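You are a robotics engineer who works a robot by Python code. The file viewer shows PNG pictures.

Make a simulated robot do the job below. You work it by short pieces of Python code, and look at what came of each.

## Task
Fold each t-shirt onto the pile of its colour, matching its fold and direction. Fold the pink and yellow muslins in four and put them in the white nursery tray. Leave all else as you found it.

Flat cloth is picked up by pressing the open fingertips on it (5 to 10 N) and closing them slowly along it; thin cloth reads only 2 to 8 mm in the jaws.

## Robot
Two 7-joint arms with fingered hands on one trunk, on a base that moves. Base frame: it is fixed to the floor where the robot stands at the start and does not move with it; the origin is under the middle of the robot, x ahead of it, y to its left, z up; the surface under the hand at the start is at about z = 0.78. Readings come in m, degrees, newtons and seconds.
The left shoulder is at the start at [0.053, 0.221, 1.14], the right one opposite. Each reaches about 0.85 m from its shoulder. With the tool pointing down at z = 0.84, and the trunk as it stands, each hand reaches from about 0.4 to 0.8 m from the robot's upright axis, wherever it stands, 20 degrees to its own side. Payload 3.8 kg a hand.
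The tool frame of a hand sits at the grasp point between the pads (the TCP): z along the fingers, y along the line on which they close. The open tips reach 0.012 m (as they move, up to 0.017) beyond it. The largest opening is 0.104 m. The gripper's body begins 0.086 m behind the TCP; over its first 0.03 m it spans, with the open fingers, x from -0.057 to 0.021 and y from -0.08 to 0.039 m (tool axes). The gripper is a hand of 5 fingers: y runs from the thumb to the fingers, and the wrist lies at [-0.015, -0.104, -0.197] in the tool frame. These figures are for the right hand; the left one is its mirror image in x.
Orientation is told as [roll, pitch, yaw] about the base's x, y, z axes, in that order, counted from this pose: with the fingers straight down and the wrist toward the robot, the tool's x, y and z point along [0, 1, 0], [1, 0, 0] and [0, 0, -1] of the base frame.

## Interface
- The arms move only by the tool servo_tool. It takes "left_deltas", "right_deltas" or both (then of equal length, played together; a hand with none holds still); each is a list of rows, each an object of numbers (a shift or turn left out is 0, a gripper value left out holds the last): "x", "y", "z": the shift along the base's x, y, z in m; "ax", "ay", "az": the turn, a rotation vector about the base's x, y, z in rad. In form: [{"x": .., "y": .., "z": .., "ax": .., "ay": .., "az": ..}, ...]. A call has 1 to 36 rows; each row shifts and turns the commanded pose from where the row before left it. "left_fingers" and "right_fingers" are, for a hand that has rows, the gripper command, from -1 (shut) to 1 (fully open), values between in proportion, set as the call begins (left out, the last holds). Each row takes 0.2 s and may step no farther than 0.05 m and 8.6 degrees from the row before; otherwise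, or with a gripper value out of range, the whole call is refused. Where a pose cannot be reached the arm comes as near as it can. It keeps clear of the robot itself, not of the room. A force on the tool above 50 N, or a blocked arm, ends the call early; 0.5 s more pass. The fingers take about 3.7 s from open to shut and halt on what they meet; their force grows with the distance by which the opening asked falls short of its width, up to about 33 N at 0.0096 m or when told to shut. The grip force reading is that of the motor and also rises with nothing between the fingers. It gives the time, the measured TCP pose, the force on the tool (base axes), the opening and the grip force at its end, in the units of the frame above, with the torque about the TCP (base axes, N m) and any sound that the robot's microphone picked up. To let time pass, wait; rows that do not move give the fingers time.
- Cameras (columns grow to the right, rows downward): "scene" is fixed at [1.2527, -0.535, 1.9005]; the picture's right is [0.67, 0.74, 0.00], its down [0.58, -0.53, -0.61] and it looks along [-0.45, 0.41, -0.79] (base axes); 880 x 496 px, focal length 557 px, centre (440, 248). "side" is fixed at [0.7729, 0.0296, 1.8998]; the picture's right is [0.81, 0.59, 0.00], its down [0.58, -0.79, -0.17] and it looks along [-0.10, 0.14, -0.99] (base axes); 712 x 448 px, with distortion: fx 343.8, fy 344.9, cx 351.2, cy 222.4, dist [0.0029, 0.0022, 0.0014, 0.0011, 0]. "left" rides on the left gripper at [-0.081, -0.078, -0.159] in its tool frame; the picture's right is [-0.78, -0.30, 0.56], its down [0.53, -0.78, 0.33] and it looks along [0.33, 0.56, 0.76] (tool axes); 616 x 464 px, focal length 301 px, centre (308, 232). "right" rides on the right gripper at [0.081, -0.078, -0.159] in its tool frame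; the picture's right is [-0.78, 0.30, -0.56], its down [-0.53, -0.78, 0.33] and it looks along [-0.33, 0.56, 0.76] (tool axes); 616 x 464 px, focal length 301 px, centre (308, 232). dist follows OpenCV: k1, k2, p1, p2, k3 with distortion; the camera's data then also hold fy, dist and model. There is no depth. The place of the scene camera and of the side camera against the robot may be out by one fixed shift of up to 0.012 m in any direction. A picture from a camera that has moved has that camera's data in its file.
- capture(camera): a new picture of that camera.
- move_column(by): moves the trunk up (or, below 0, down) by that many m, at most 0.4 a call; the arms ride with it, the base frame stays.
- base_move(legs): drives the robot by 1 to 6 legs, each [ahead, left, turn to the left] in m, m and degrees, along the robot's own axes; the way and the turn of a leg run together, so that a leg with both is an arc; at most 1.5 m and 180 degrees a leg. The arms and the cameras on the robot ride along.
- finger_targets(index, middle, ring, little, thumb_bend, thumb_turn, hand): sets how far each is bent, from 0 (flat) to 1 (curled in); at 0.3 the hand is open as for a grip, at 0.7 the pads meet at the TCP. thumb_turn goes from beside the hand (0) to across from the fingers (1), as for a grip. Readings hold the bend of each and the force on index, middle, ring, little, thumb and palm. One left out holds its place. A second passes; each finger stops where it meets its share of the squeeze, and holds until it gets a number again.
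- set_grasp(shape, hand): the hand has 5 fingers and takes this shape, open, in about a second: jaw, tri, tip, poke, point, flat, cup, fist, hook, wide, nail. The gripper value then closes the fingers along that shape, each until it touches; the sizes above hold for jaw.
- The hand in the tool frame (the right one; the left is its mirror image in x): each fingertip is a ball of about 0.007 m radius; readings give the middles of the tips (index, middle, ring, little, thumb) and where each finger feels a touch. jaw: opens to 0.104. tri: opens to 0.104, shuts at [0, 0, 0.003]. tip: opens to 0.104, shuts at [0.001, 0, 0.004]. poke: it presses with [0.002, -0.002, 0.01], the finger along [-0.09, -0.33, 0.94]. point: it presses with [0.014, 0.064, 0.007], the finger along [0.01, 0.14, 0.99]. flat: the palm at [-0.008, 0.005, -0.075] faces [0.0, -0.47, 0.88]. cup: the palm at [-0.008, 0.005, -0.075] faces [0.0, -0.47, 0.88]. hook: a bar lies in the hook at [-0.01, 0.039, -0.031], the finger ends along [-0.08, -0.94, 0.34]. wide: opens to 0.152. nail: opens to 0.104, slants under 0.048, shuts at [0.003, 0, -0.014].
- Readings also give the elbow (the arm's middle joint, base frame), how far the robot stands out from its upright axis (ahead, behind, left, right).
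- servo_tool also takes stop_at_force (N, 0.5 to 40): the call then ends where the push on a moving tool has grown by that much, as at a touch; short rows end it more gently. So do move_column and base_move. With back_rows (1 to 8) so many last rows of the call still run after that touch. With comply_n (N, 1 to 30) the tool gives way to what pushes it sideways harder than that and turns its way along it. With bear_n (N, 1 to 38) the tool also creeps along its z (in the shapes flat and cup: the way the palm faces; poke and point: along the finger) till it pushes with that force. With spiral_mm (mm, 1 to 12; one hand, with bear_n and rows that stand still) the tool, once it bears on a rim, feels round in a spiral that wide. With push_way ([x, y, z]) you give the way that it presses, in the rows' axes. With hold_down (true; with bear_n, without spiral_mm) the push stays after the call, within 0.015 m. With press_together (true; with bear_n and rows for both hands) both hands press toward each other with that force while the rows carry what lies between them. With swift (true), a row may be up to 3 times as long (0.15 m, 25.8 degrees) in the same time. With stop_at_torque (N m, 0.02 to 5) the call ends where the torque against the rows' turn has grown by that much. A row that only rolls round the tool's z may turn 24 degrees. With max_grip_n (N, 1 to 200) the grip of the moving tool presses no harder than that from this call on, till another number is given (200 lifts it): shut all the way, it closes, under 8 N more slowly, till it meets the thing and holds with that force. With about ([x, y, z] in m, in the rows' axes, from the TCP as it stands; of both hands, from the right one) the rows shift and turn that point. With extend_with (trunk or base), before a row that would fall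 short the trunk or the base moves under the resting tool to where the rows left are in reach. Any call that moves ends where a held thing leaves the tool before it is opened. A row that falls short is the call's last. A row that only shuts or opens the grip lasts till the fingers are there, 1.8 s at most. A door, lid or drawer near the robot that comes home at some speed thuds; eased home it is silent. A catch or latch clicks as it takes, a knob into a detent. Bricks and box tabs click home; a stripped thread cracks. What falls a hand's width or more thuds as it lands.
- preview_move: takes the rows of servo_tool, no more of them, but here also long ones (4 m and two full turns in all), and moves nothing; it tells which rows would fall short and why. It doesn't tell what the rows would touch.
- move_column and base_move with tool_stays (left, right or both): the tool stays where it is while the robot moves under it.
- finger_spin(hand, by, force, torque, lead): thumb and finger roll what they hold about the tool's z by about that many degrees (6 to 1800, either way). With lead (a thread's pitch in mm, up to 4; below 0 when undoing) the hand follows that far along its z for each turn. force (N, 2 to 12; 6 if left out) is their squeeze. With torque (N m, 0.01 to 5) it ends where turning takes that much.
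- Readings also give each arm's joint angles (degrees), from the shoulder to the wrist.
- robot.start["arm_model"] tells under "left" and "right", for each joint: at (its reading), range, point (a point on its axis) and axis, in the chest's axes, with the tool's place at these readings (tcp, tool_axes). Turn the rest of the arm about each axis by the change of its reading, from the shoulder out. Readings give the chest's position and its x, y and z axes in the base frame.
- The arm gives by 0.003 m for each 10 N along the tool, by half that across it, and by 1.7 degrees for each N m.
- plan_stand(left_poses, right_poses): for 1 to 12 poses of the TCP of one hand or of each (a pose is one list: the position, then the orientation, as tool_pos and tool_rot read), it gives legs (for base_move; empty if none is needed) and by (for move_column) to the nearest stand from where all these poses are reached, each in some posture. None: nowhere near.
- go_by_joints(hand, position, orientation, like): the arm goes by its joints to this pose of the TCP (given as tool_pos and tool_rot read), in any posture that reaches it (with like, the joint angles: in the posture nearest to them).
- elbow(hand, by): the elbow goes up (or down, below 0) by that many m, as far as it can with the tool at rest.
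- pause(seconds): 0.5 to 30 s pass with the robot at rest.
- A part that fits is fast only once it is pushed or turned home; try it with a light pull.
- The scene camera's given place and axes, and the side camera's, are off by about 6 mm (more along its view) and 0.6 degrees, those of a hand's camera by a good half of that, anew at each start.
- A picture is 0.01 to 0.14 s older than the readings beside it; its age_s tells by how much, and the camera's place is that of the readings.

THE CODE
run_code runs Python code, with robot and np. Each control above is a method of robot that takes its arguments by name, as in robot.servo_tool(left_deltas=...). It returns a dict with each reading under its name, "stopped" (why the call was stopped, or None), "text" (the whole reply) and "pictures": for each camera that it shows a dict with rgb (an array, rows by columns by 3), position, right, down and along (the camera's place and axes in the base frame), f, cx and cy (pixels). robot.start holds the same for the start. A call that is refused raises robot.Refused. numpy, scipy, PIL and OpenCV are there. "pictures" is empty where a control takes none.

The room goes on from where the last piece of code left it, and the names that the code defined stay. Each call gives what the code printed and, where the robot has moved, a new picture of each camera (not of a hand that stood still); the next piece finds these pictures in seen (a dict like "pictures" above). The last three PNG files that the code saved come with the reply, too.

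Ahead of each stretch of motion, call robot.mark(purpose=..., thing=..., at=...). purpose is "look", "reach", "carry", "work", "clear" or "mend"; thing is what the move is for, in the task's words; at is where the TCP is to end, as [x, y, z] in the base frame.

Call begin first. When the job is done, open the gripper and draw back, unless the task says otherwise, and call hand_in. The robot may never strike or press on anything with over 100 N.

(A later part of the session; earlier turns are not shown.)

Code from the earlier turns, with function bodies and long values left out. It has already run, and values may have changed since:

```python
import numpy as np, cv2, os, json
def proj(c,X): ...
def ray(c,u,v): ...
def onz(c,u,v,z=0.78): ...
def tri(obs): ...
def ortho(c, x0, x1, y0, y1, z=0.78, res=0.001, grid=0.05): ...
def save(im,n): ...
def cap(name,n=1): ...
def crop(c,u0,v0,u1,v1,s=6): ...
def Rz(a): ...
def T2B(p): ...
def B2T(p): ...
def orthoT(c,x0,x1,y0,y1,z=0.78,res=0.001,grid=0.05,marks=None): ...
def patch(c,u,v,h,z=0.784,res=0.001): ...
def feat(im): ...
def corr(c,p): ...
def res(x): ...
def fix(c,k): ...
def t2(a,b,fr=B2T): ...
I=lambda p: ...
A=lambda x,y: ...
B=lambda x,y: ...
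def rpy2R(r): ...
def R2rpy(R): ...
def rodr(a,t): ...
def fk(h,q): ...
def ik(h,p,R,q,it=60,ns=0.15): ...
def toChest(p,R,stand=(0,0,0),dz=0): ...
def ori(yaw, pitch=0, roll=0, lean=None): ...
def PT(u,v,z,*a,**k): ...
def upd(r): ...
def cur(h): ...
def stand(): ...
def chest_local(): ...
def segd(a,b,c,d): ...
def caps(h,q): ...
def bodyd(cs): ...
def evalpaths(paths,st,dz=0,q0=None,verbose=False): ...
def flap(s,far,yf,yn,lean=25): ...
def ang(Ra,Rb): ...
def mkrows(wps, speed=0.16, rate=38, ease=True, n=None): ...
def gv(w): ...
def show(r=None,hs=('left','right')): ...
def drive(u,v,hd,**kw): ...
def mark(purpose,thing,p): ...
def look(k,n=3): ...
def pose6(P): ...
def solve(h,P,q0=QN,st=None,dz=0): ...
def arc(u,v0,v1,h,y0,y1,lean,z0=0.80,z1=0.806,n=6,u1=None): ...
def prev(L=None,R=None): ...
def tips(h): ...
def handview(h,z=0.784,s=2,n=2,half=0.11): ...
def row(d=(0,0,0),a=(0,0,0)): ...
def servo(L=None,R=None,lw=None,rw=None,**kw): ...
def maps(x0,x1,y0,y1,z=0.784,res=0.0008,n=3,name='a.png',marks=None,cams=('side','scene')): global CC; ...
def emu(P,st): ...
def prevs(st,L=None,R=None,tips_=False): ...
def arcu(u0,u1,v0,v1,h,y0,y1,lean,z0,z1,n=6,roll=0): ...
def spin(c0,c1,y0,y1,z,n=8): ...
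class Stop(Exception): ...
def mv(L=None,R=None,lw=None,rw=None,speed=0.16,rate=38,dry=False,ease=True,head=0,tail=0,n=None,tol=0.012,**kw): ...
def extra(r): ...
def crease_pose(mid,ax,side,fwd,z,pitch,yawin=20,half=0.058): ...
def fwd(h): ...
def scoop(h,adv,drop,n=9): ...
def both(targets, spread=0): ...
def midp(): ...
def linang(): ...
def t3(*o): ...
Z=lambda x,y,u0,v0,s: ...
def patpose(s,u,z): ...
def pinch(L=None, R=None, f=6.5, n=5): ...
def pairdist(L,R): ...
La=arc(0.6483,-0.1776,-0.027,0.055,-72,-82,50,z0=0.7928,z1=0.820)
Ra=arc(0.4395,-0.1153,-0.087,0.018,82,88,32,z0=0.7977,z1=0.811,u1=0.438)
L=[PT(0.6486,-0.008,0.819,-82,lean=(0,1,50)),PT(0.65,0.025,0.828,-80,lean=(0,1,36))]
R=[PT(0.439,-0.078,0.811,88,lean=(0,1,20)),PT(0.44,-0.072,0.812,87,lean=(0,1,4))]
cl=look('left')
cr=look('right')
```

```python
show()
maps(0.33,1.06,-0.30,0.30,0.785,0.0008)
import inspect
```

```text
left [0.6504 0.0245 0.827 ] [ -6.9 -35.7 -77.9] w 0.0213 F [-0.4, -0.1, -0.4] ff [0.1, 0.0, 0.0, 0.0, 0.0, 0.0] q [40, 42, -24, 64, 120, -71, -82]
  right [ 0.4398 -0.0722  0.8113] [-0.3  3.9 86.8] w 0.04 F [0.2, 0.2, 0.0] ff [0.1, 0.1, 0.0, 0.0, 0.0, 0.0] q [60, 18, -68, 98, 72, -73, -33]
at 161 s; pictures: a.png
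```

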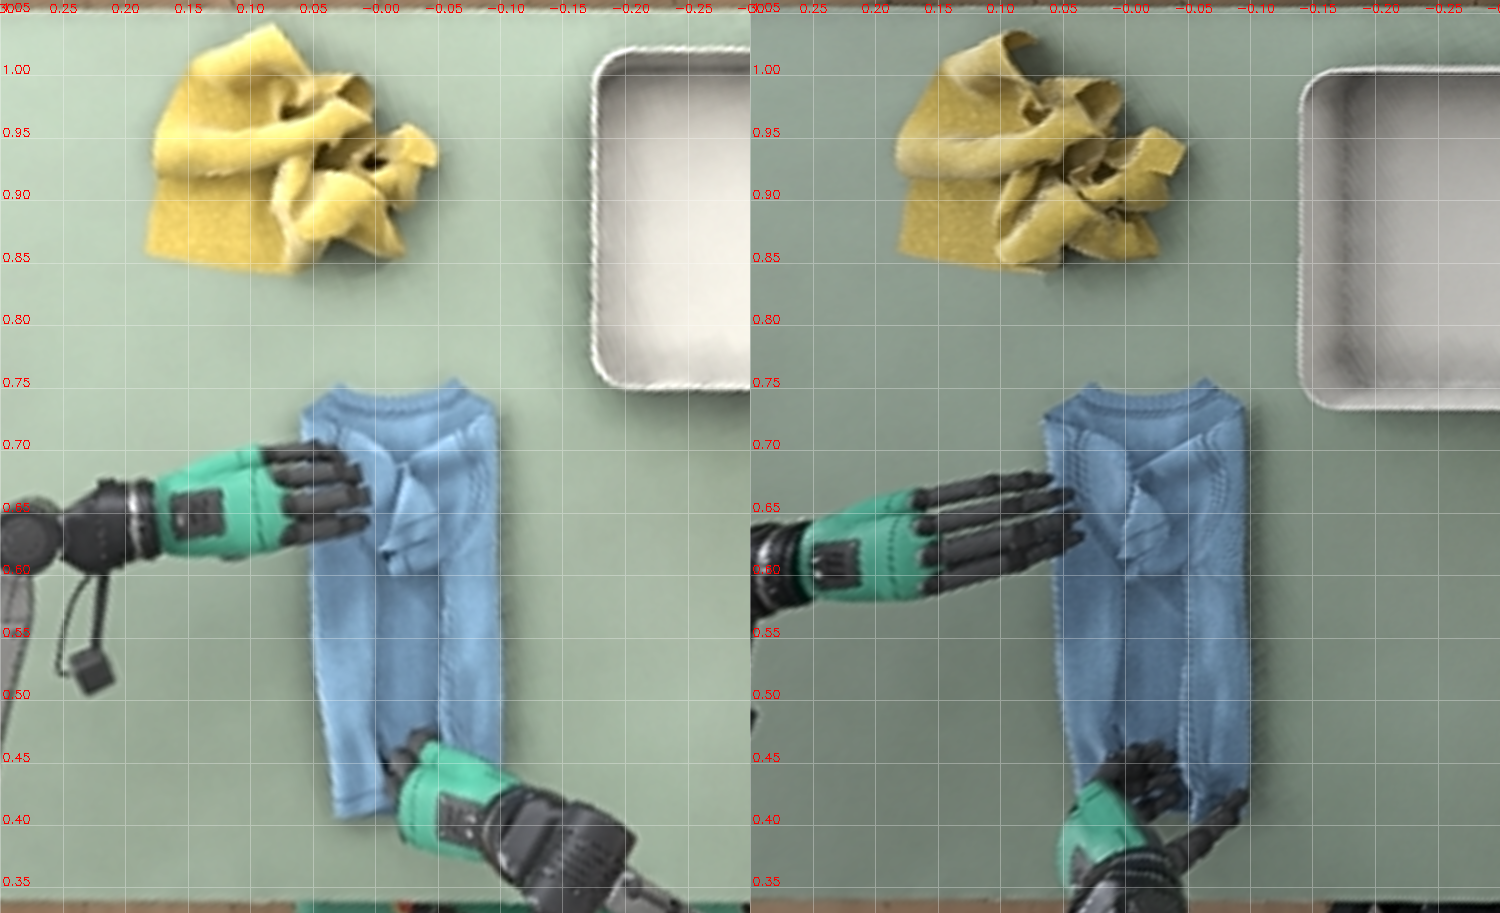

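```python
c,im=handview('left');save(im,'b.png')
save(crop(CC['scene'],0,0,880,496,2),'c.png')
maps(0.33,1.06,0.55,0.97,0.80,0.0007)
```

```text
at 161 s; pictures: b.png, c.png, a.png
```

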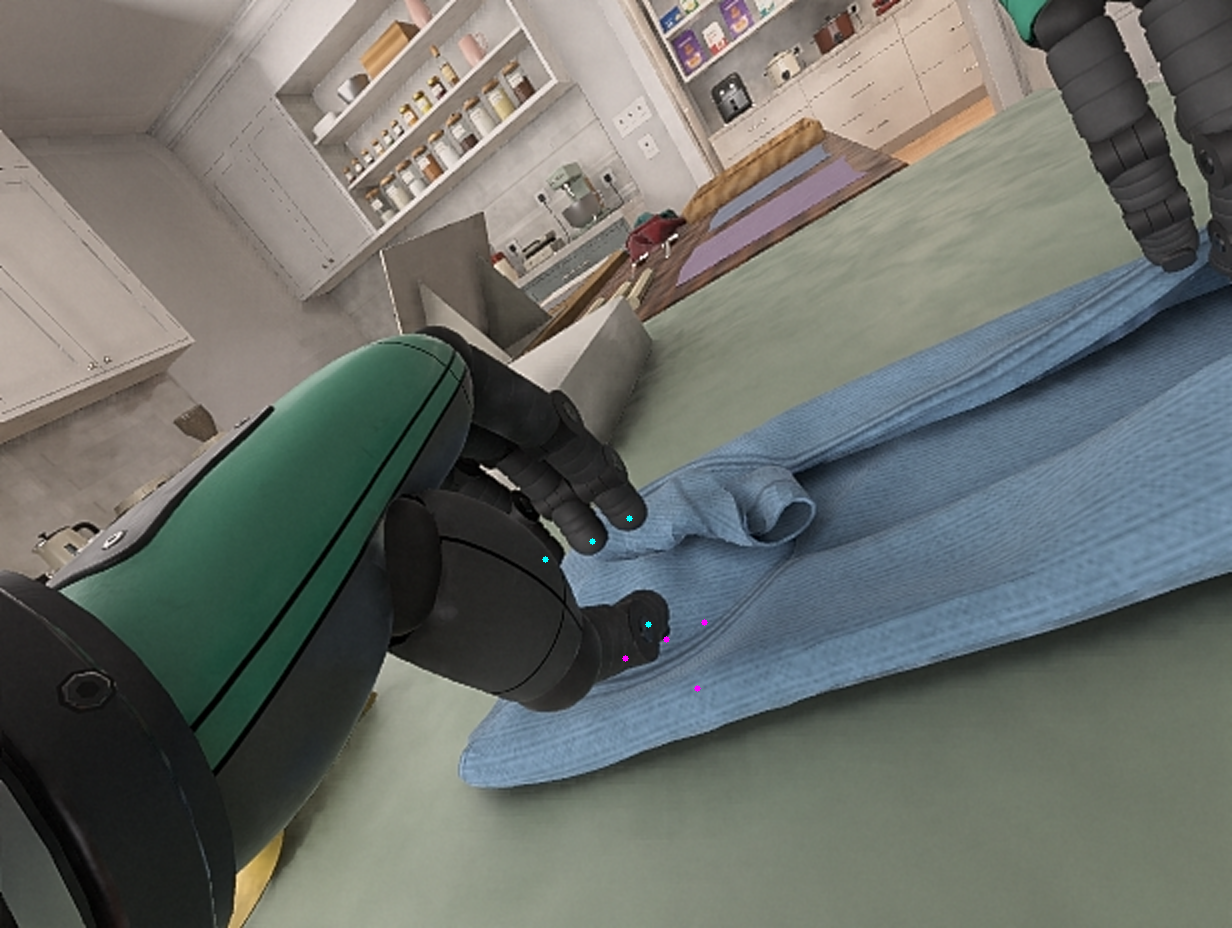

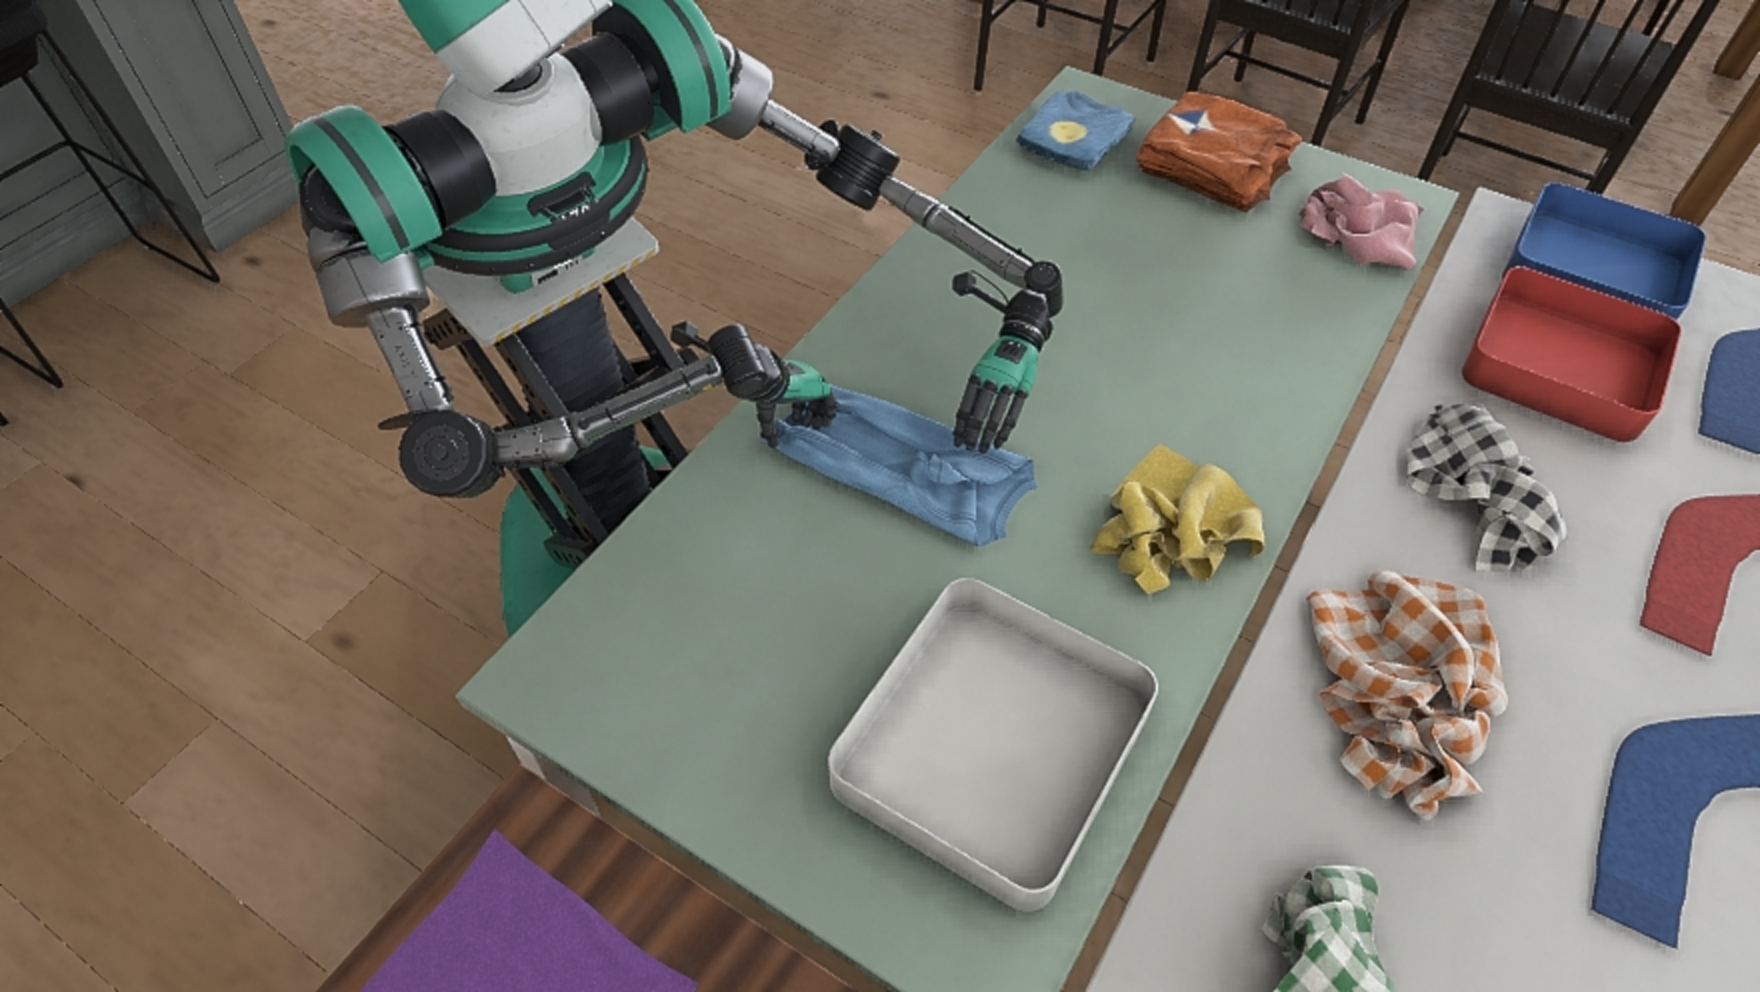

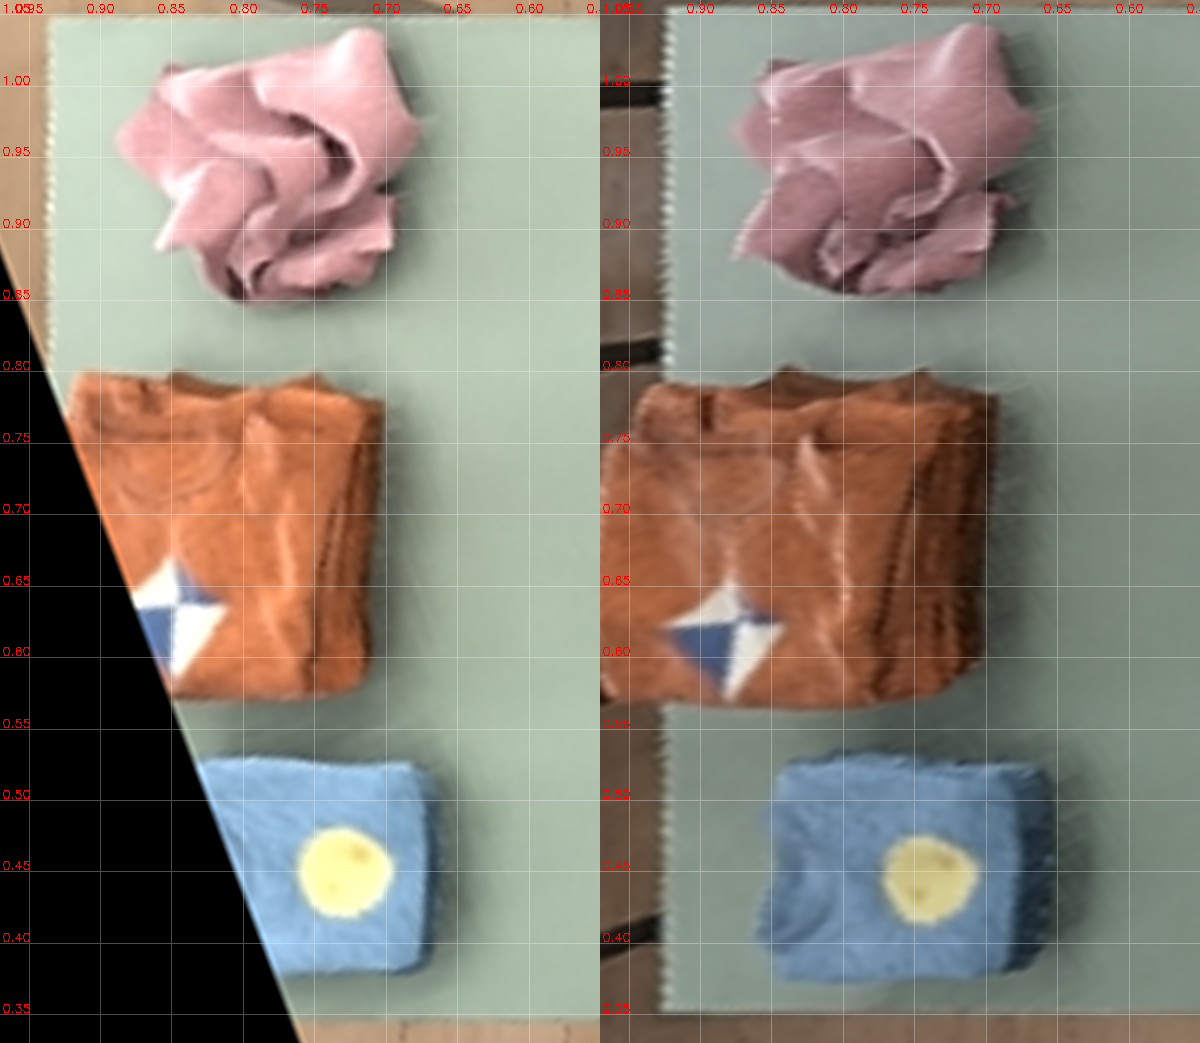

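```python
cl=look('left',3);cr=look('right',3)
save(crop(cl,280,190,480,330,6),'a.png')
save(cv2.resize(cr['rgb'],None,fx=2,fy=2,interpolation=cv2.INTER_CUBIC),'b.png')
CC={k:look(k,6) for k in('side','scene')}
p=proj(CC['scene'],T2B([0.64,-0.03,0.79]));q=proj(CC['side'],T2B([0.64,-0.03,0.79]));print(p,q)
a=crop(CC['scene'],440,205,510,265,12);b=crop(CC['side'],int(q[0])-30,int(q[1])-30,int(q[0])+30,int(q[1])+30,12)
save(np.hstack([a,b]),'c.png');print(int(q[0])-30,int(q[1])-30)
print(tips('left').round(3))
```

```text
[468.45628688 238.35536843] [333.36066597 228.31394621]
303 198
[[0.648 0.008 0.834]
 [0.664 0.01  0.833]
 [0.681 0.014 0.835]
 [0.696 0.022 0.844]
 [0.647 0.037 0.814]]
at 161 s; pictures: a.png, b.png, c.png
```

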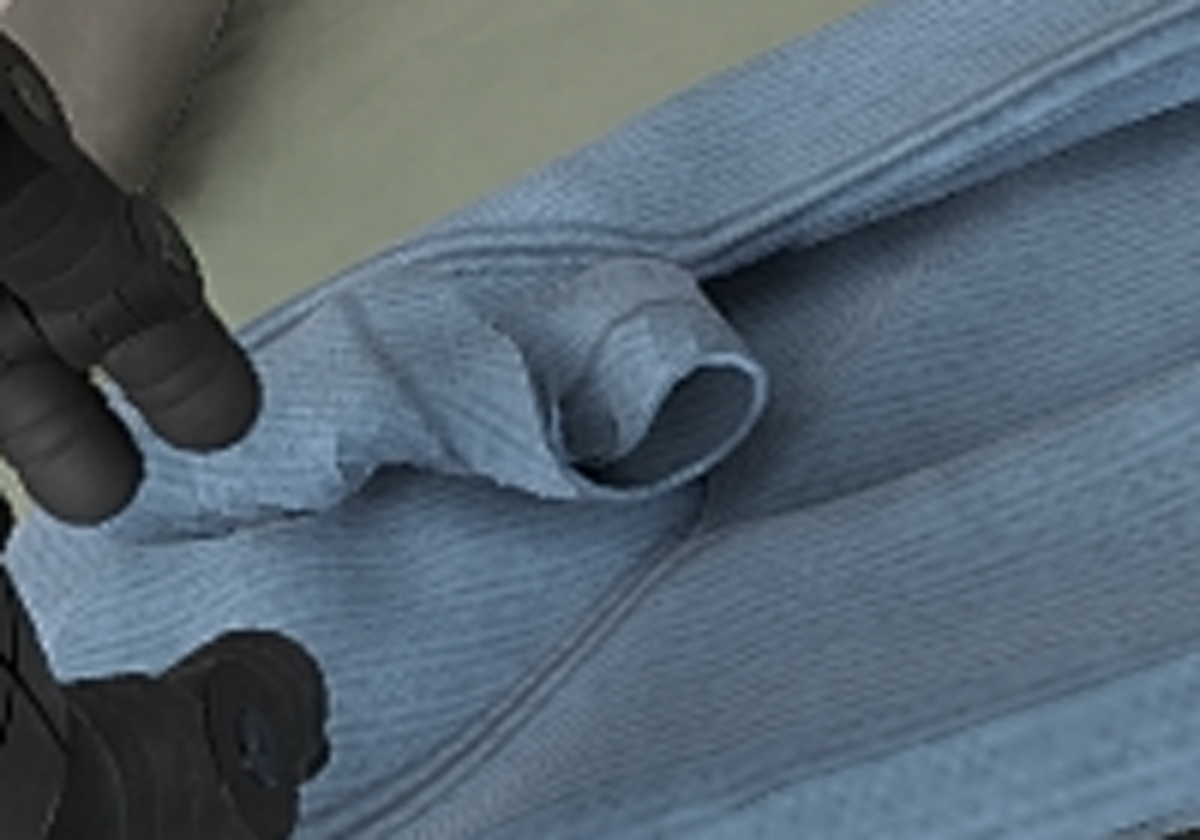

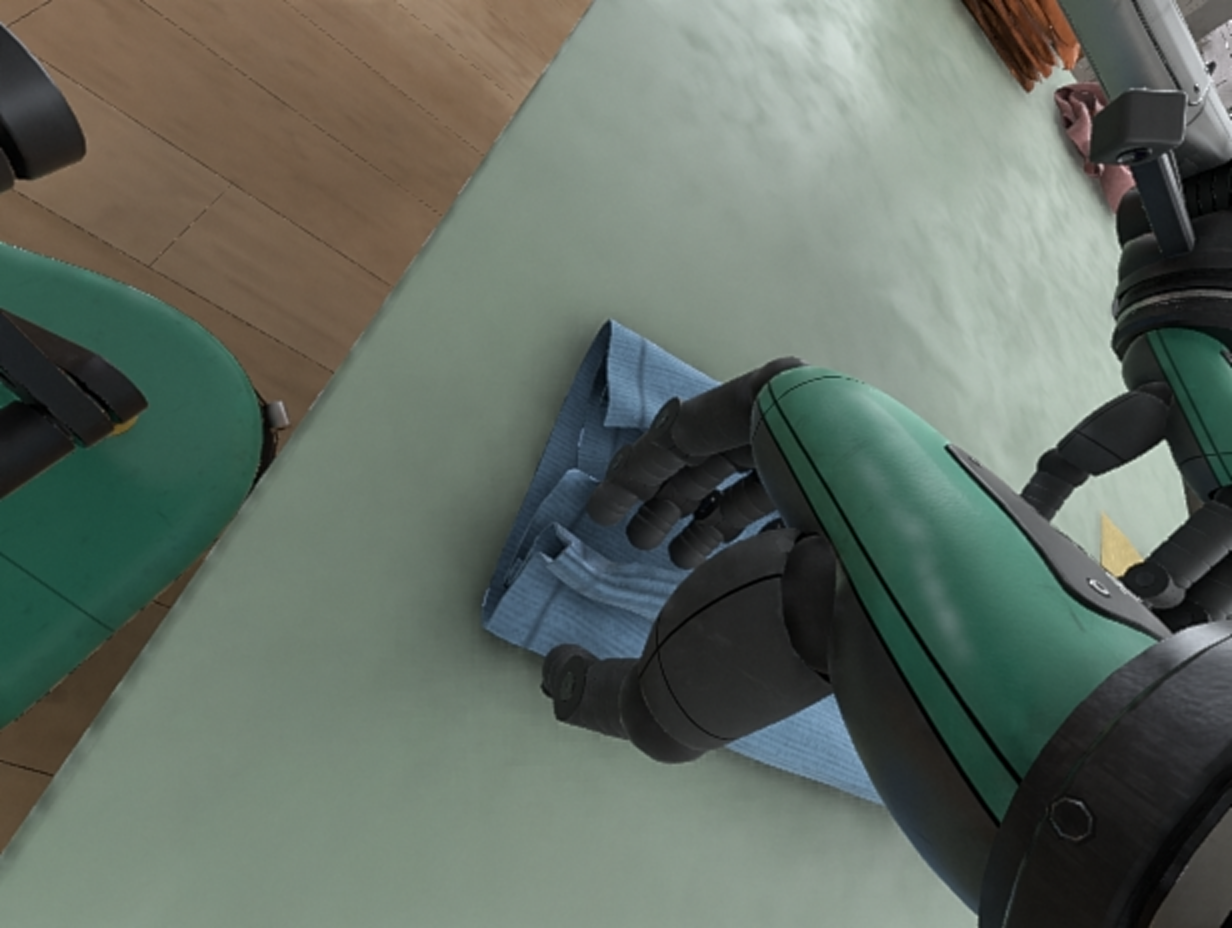

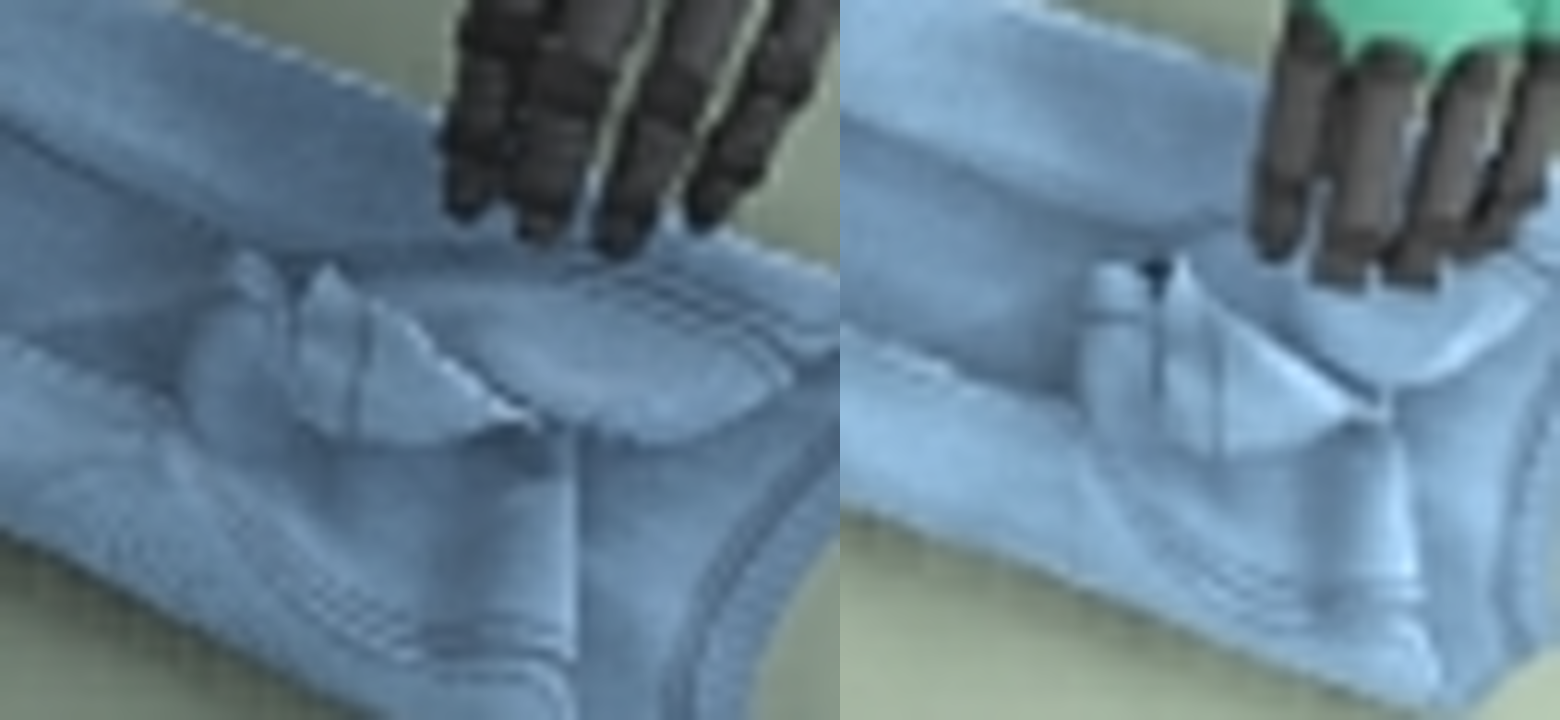

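```python
sc,sd=CC['scene'],CC['side']
S=lambda x,y:(sc,*Z(x,y,440,205,12));D=lambda x,y:(sd,*Z(x-840,y,303,198,12));Hh=lambda x,y:(cl,*Z(x,y,280,190,6))
t3(S(328,265),D(1183,260),Hh(570,490))
t3(S(360,435),D(1220,450),Hh(345,295))
t3(S(370,315),D(1225,305),Hh(455,460))
t3(S(248,255),D(1120,262),Hh(740,360))
t3(S(170,440),D(1080,440),Hh(690,245))
for z in(0.79,0.795,0.80):print(z,B2T(onz(cl,*Z(705,520,280,190,6),z)).round(3),B2T(onz(sc,*Z(290,255,440,205,12),z)).round(3))
```

```text
[ 0.622 -0.006  0.8  ] [[0.4, 0.3], [-0.4, -0.2], [-0.3, -0.4]]
[ 0.653 -0.052  0.812] [[-0.6, -0.1], [0.1, 0.1], [-1.1, 0.9]]
[ 0.637 -0.015  0.803] [[0.3, -0.0], [-0.6, 0.1], [-1.3, 1.0]]
[ 0.604 -0.014  0.802] [[-0.4, -0.1], [-1.2, -0.1], [-5.9, 4.0]]
[ 0.612 -0.061  0.793] [[-0.7, -0.1], [-0.7, -0.1], [-4.2, 2.8]]
0.79 [ 0.61  -0.006  0.79 ] [0.608 0.    0.79 ]
0.795 [0.608 0.001 0.795] [ 0.61  -0.004  0.795]
0.8 [0.606 0.008 0.8  ] [ 0.612 -0.007  0.8  ]
at 161 s; pictures: none, as the robot has not moved
```

```python
Ls=[PT(0.638,-0.012,0.845,-80,pitch=12),PT(0.628,-0.041,0.832,-80,pitch=-6),PT(0.628,-0.042,0.815,-80,pitch=-8),PT(0.640,0.005,0.815,-80,pitch=-6),PT(0.654,0.055,0.817,-78,pitch=-4),PT(0.675,0.07,0.85,-55)]
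prev(Ls)
def foldpaths(yend=30,lean=44):
    L=[PT(0.720,0.036,0.813,-30),PT(0.720,0.036,0.793,-30)]+arcu(0.707,0.445,0.044,0.030,0.09,-30,-yend,lean,0.795,0.815)
    R=[PT(0.722,-0.073,0.813,30),PT(0.722,-0.073,0.793,30)]+arcu(0.709,0.445,-0.081,-0.095,0.09,30,yend,lean,0.795,0.815)
    L.append((L[-1][0]+[-0.04,0,0.02],L[-1][1]));R.append((R[-1][0]+[-0.04,0,0.02],R[-1][1]))
    return L,R
for ye in(30,45):
    L,R=foldpaths(ye)
    for u in(-0.02,0.0,0.02):
        print(ye,u,evalpaths({'left':L,'right':R},(u,-0.025,0)))
L,R=foldpaths(30)
prevs((0.0,-0.025,0),[PT(0.66,0.06,0.86,-45)]+L,[PT(0.62,-0.12,0.86,45)]+R)
```

```text
every row is in reach
left fingertips at the last pose, as now bent (base frame): [[0.642, 0.229, 0.846], [0.652, 0.242, 0.846], [0.664, 0.255, 0.85], [0.674, 0.265, 0.862], [0.618, 0.256, 0.847]]
30 -0.02 {'mg': 1, 'er': np.float64(1.387), 'body': np.float64(-0.079), 'arms': np.float64(-0.08), 'elb': np.float64(1.08)}
30 0.0 {'mg': 7, 'er': np.float64(0.0), 'body': np.float64(0.063), 'arms': np.float64(-0.003), 'elb': np.float64(0.94)}
30 0.02 {'mg': 4, 'er': np.float64(0.0), 'body': np.float64(0.044), 'arms': np.float64(-0.003), 'elb': np.float64(0.94)}
45 -0.02 {'mg': 1, 'er': np.float64(1.384), 'body': np.float64(-0.077), 'arms': np.float64(-0.076), 'elb': np.float64(1.08)}
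45 0.0 {'mg': 5, 'er': np.float64(0.0), 'body': np.float64(0.069), 'arms': np.float64(-0.003), 'elb': np.float64(0.96)}
45 0.02 {'mg': 3, 'er': np.float64(0.0), 'body': np.float64(0.05), 'arms': np.float64(-0.003), 'elb': np.float64(0.96)}
(0.0, -0.025, 0) every row is in reach
at 161 s; pictures: scene, side
```

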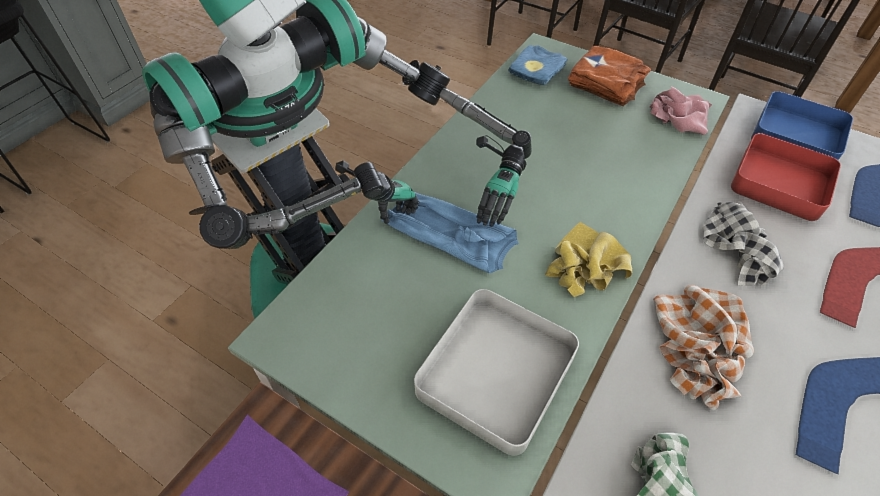

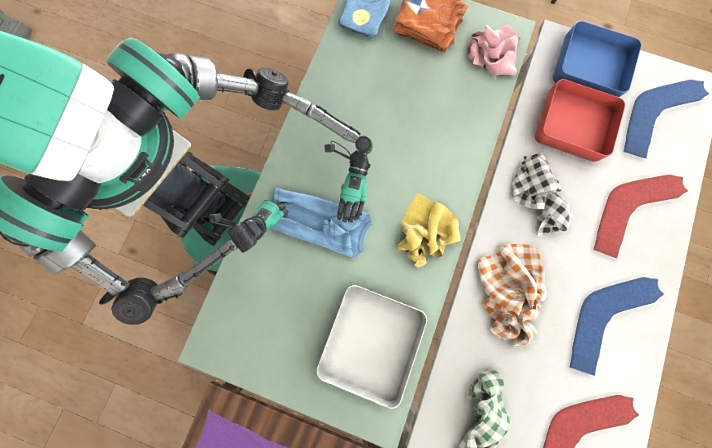

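```python
def foldpaths(y=36,lean=44):
    L=[PT(0.721,0.037,0.813,-y),PT(0.721,0.037,0.793,-y)]+arcu(0.709,0.445,0.046,0.032,0.09,-y,-y,lean,0.795,0.815)
    R=[PT(0.723,-0.074,0.813,y),PT(0.723,-0.074,0.793,y)]+arcu(0.711,0.445,-0.083,-0.097,0.09,y,y,lean,0.795,0.815)
    L.append((L[-1][0]+[-0.04,0,0.02],L[-1][1]));R.append((R[-1][0]+[-0.04,0,0.02],R[-1][1]))
    return L,R
L,R=foldpaths()
print(evalpaths({'left':L,'right':R},(0.01,-0.025,0),verbose=True))
Ls=[PT(0.638,-0.012,0.847,-80,pitch=12),PT(0.628,-0.041,0.833,-80,pitch=-6),PT(0.628,-0.042,0.8155,-80,pitch=-8)]
Rs=[PT(0.445,-0.085,0.845,82),PT(0.48,-0.15,0.865,62),PT(0.51,-0.19,0.87,50)]
mark('work','blue t-shirt sleeve',(np.array([0.654,0.055,0.817]),))
mv(L=Ls,R=Rs,lw=0.04,rw=0.032,speed=0.12)
print(tips('left').round(3))
c,im=handview('left',z=0.795);save(im,'a.png')
```

```text
left [0.721 0.037 0.813] [ 75.  10. -60.  40.  65. -52. -14.] 0.0
left [0.721 0.037 0.793] [ 74.   9. -60.  37.  65. -49. -17.] 0.0
left [0.691 0.045 0.843] [ 70.  25. -62.  69.  56. -51.   1.] 0.0
left [0.643 0.042 0.88 ] [ 67.  35. -62.  93.  44. -53.  16.] 0.0
left [0.577 0.039 0.895] [ 60.  44. -62. 114.  29. -55.  29.] 0.0
left [0.511 0.036 0.886] [ 49.  50. -63. 129.   9. -57.  40.] 0.0
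left [0.463 0.033 0.857] [ 36.  53. -66. 135. -16. -55.  48.] 0.0
left [0.445 0.032 0.815] [ 25.  51. -68. 130. -41. -50.  58.] 0.0
left [0.405 0.032 0.835] [ 21.  54. -68. 138. -44. -55.  56.] 0.0
right [ 0.723 -0.074  0.813] [ 75.   7. -56.  38.  61. -52. -16.] 0.0
right [ 0.723 -0.074  0.793] [ 74.   6. -56.  34.  62. -50. -18.] 0.0
right [ 0.693 -0.084  0.843] [ 69.  22. -59.  68.  53. -53.  -0.] 0.0
right [ 0.644 -0.087  0.88 ] [ 64.  33. -58.  92.  43. -54.  13.] 0.0
right [ 0.578 -0.09   0.895] [ 56.  43. -58. 114.  29. -55.  26.] 0.0
right [ 0.512 -0.094  0.886] [ 45.  51. -58. 130.  10. -55.  36.] 0.0
right [ 0.463 -0.096  0.857] [ 31.  55. -59. 136. -15. -52.  46.] 0.0
right [ 0.445 -0.097  0.815] [ 19.  54. -60. 131. -42. -46.  57.] 0.0
right [ 0.405 -0.097  0.835] [ 14.  57. -61. 139. -45. -51.  56.] 0.0
{'mg': 5, 'er': np.float64(0.0), 'body': np.float64(0.057), 'arms': np.float64(0.022), 'elb': np.float64(0.95)}
t 163.7 stopped: None
  left [ 0.6274 -0.0427  0.816 ] [ -0.1   8.  -79.8] w 0.04 F [0.0, 0.1, 0.1] ff [0.0, 0.1, 0.0, 0.0, 0.1, 0.1] q [61, 40, -52, 81, 78, -72, -37]
  right [ 0.5109 -0.1899  0.8701] [ 0.1 -0.2 50.2] w 0.0336 F [0.2, 0.1, -0.1] ff [0.0, 0.0, 0.0, 0.1, 0.0, 0.0] q [60, 33, -57, 104, 65, -69, -7]
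[[ 0.626 -0.069  0.809]
 [ 0.642 -0.067  0.808]
 [ 0.66  -0.065  0.812]
 [ 0.675 -0.064  0.824]
 [ 0.623 -0.015  0.817]]
at 164 s; pictures: scene, right, left, side, a.png
```

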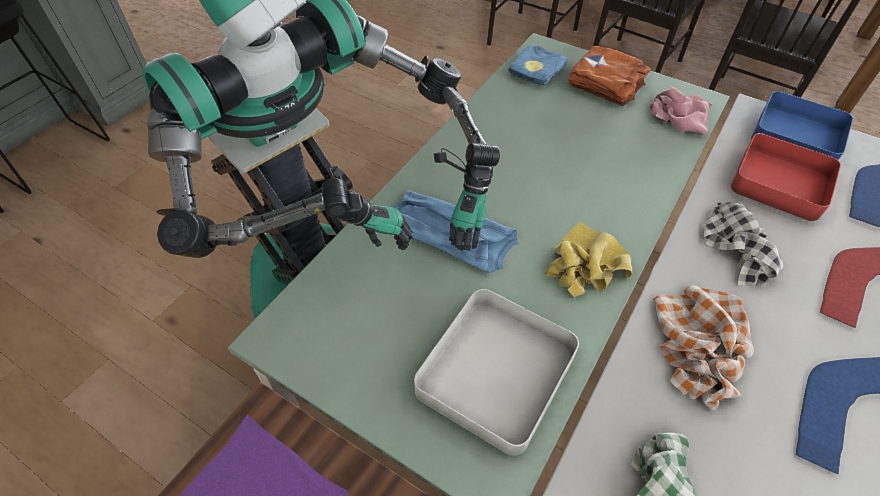

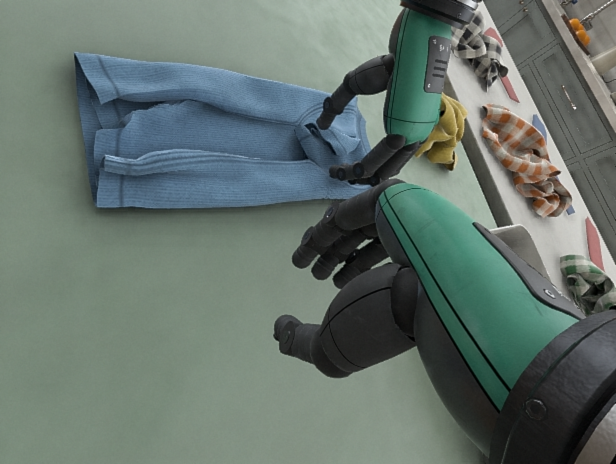

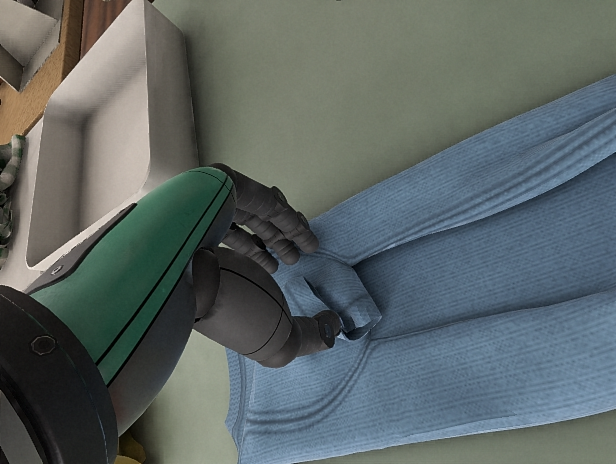

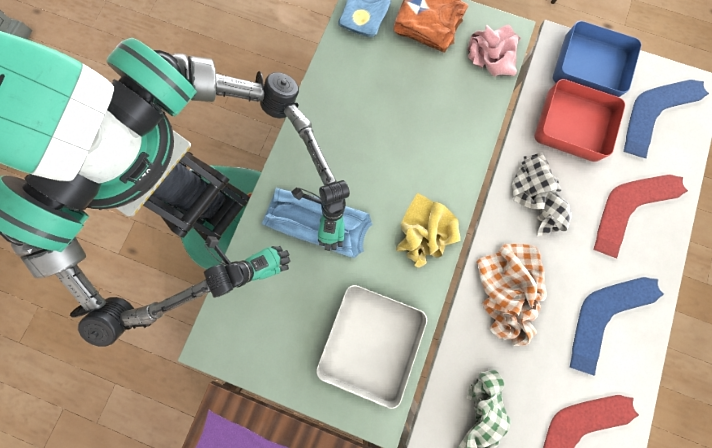

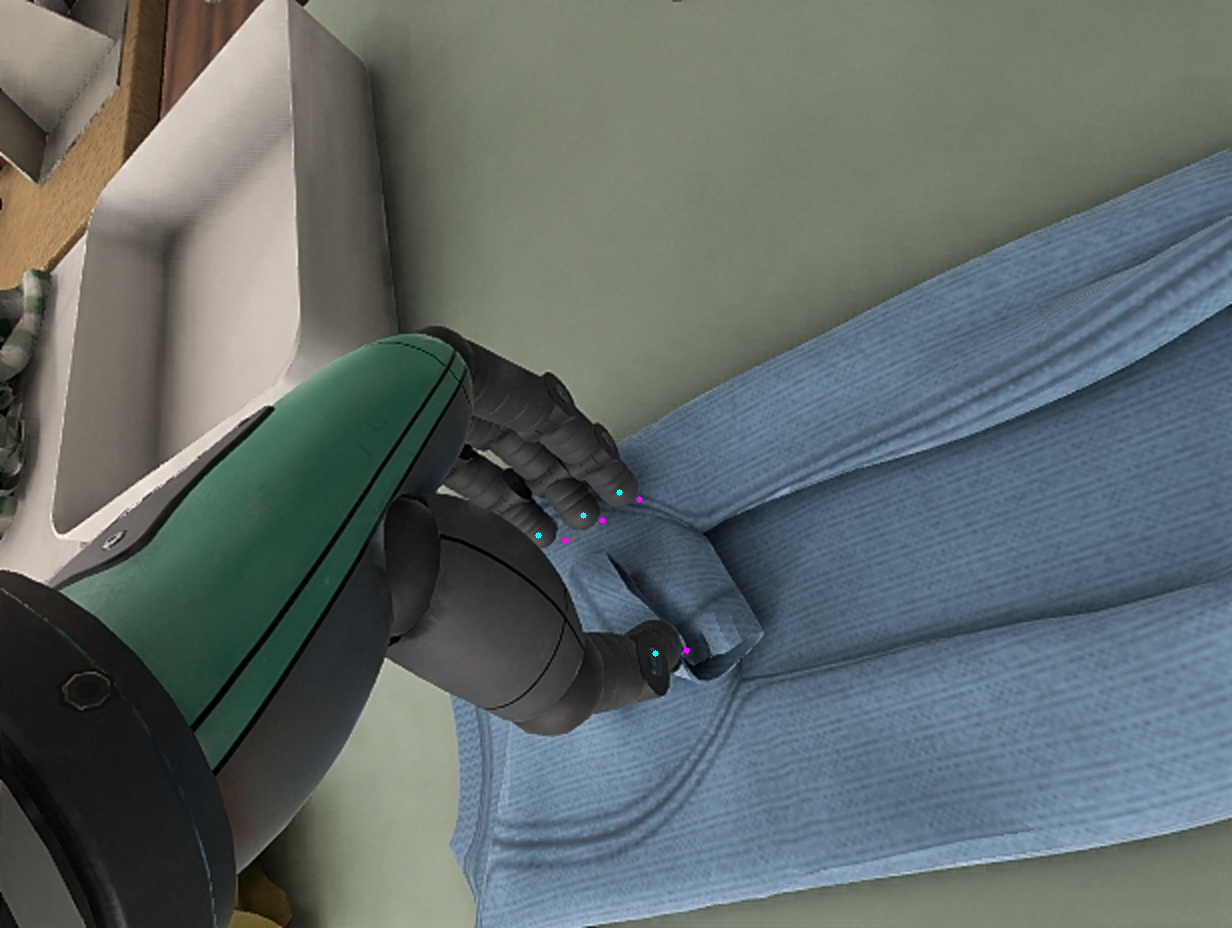

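```python
Ls=[PT(0.640,0.005,0.8145,-80,pitch=-6),PT(0.653,0.056,0.816,-78,pitch=-4),PT(0.668,0.078,0.835,-66),PT(0.68,0.078,0.86,-48)]
Rs=[PT(0.535,-0.21,0.872,44),PT(0.56,-0.23,0.874,38),PT(0.58,-0.25,0.875,32),PT(0.595,-0.265,0.875,24)]
mv(L=Ls,R=Rs,speed=0.08)
maps(0.36,0.80,-0.16,0.14,0.79,0.0005)
```

```text
t 166.5 stopped: None
  left [0.6802 0.0788 0.8599] [ -0.2   0.3 -48.2] w 0.04 F [0.0, -0.2, -0.1] ff [0.1, 0.1, 0.0, 0.1, 0.1, 0.1] q [55, 57, -43, 87, 78, -61, -17]
  right [ 0.5942 -0.2642  0.875 ] [-0.1  0.3 23.9] w 0.0336 F [0.0, 0.3, 0.1] ff [0.1, 0.0, 0.0, 0.0, 0.0, 0.1] q [64, 30, -55, 91, 54, -68, 10]
at 166 s; pictures: scene, right, left, side, a.png
```

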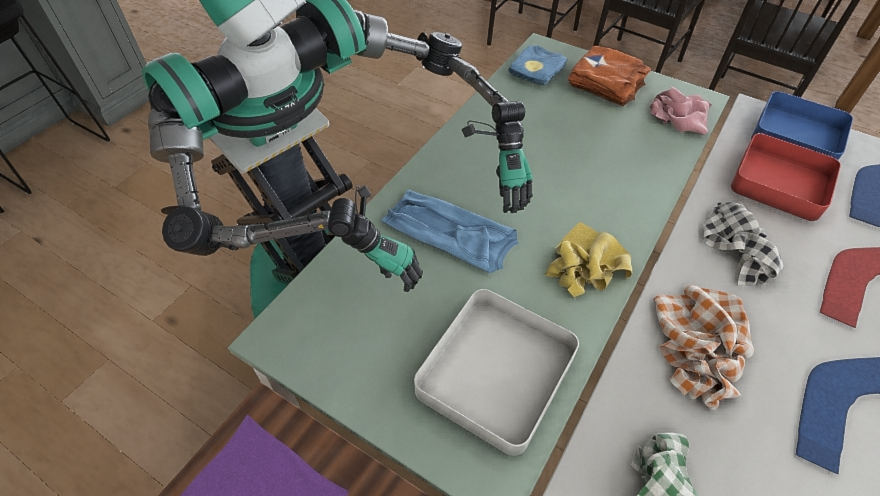

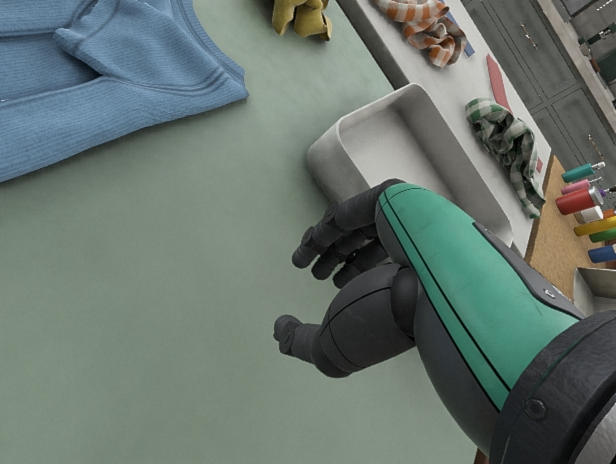

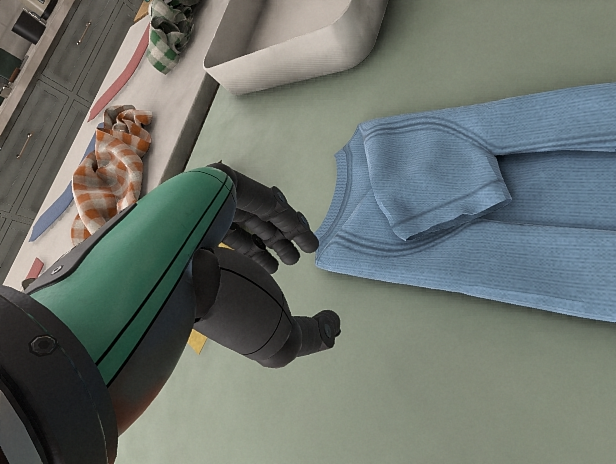

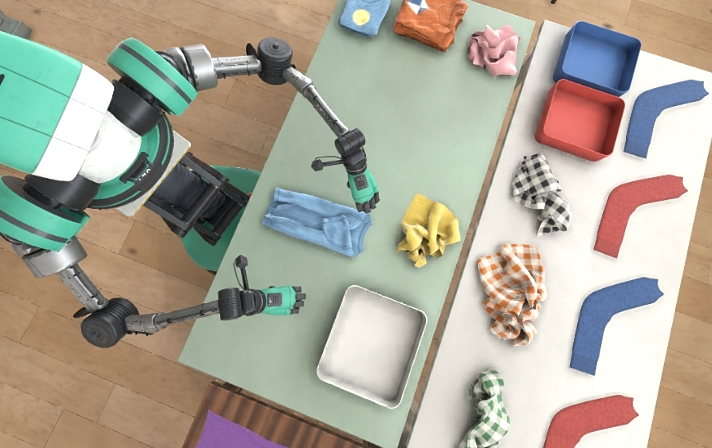

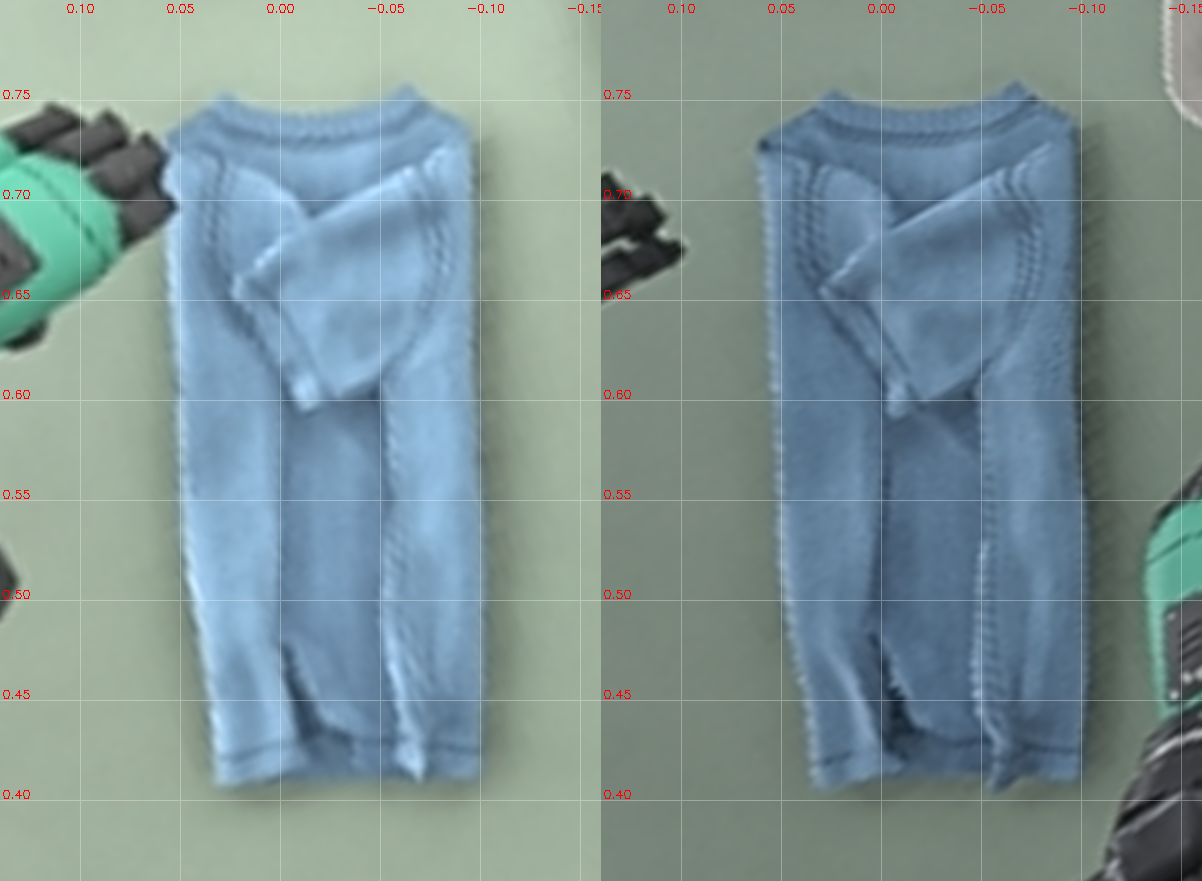

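```python
mark('reach','blue t-shirt shoulders',(np.array([0.721,0.037,0.813]),))
drive(0.012,-0.025,0,tool_stays='left')
L,R=foldpaths()
mv(L=[PT(0.712,0.048,0.84,-40),L[0]],R=[PT(0.70,-0.078,0.845,37),PT(0.723,-0.074,0.816,36)],lw=0.033,rw=0.033,speed=0.14)
print(tips('left').round(3),tips('right').round(3))
c,a=handview('left',z=0.788);c2,b=handview('right',z=0.788);save(a,'a.png');save(b,'b.png')
```

```text
stand [ 0.016 -0.026  0.05 ]
t 169.2 stopped: None
  left [0.6809 0.0803 0.86  ] [ -0.2   0.2 -47.6] w 0.04 F [-0.2, -0.2, -0.2] ff [0.0, 0.0, 0.0, 0.0, 0.1, 0.0] q [71, 24, -53, 62, 70, -64, -23]
  right [ 0.6023 -0.0742  0.8745] [-0.1  0.3 38.2] w 0.0336 F [-0.2, 0.2, -0.2] ff [0.0, 0.0, 0.0, 0.0, 0.0, 0.0] q [64, 30, -55, 91, 54, -68, 10]
t 171.7 stopped: None
  left [0.7205 0.0371 0.8132] [ -0.1   0.  -36.1] w 0.0333 F [0.0, -0.3, 0.0] ff [0.1, 0.1, 0.0, 0.0, 0.1, 0.0] q [73, 10, -56, 42, 61, -54, -14]
  right [ 0.722  -0.073   0.8163] [ 0.1  0.1 36.2] w 0.0339 F [0.2, -0.1, 0.4] ff [0.0, 0.0, 0.0, 0.1, 0.0, 0.0] q [74, 8, -54, 41, 59, -54, -14]
[[0.735 0.02  0.81 ]
 [0.746 0.032 0.81 ]
 [0.756 0.045 0.814]
 [0.767 0.056 0.825]
 [0.701 0.052 0.81 ]] [[ 0.738 -0.054  0.813]
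 [ 0.747 -0.068  0.812]
 [ 0.758 -0.081  0.816]
 [ 0.768 -0.092  0.828]
 [ 0.703 -0.087  0.814]]
at 172 s; pictures: scene, right, left, side, a.png, b.png
```

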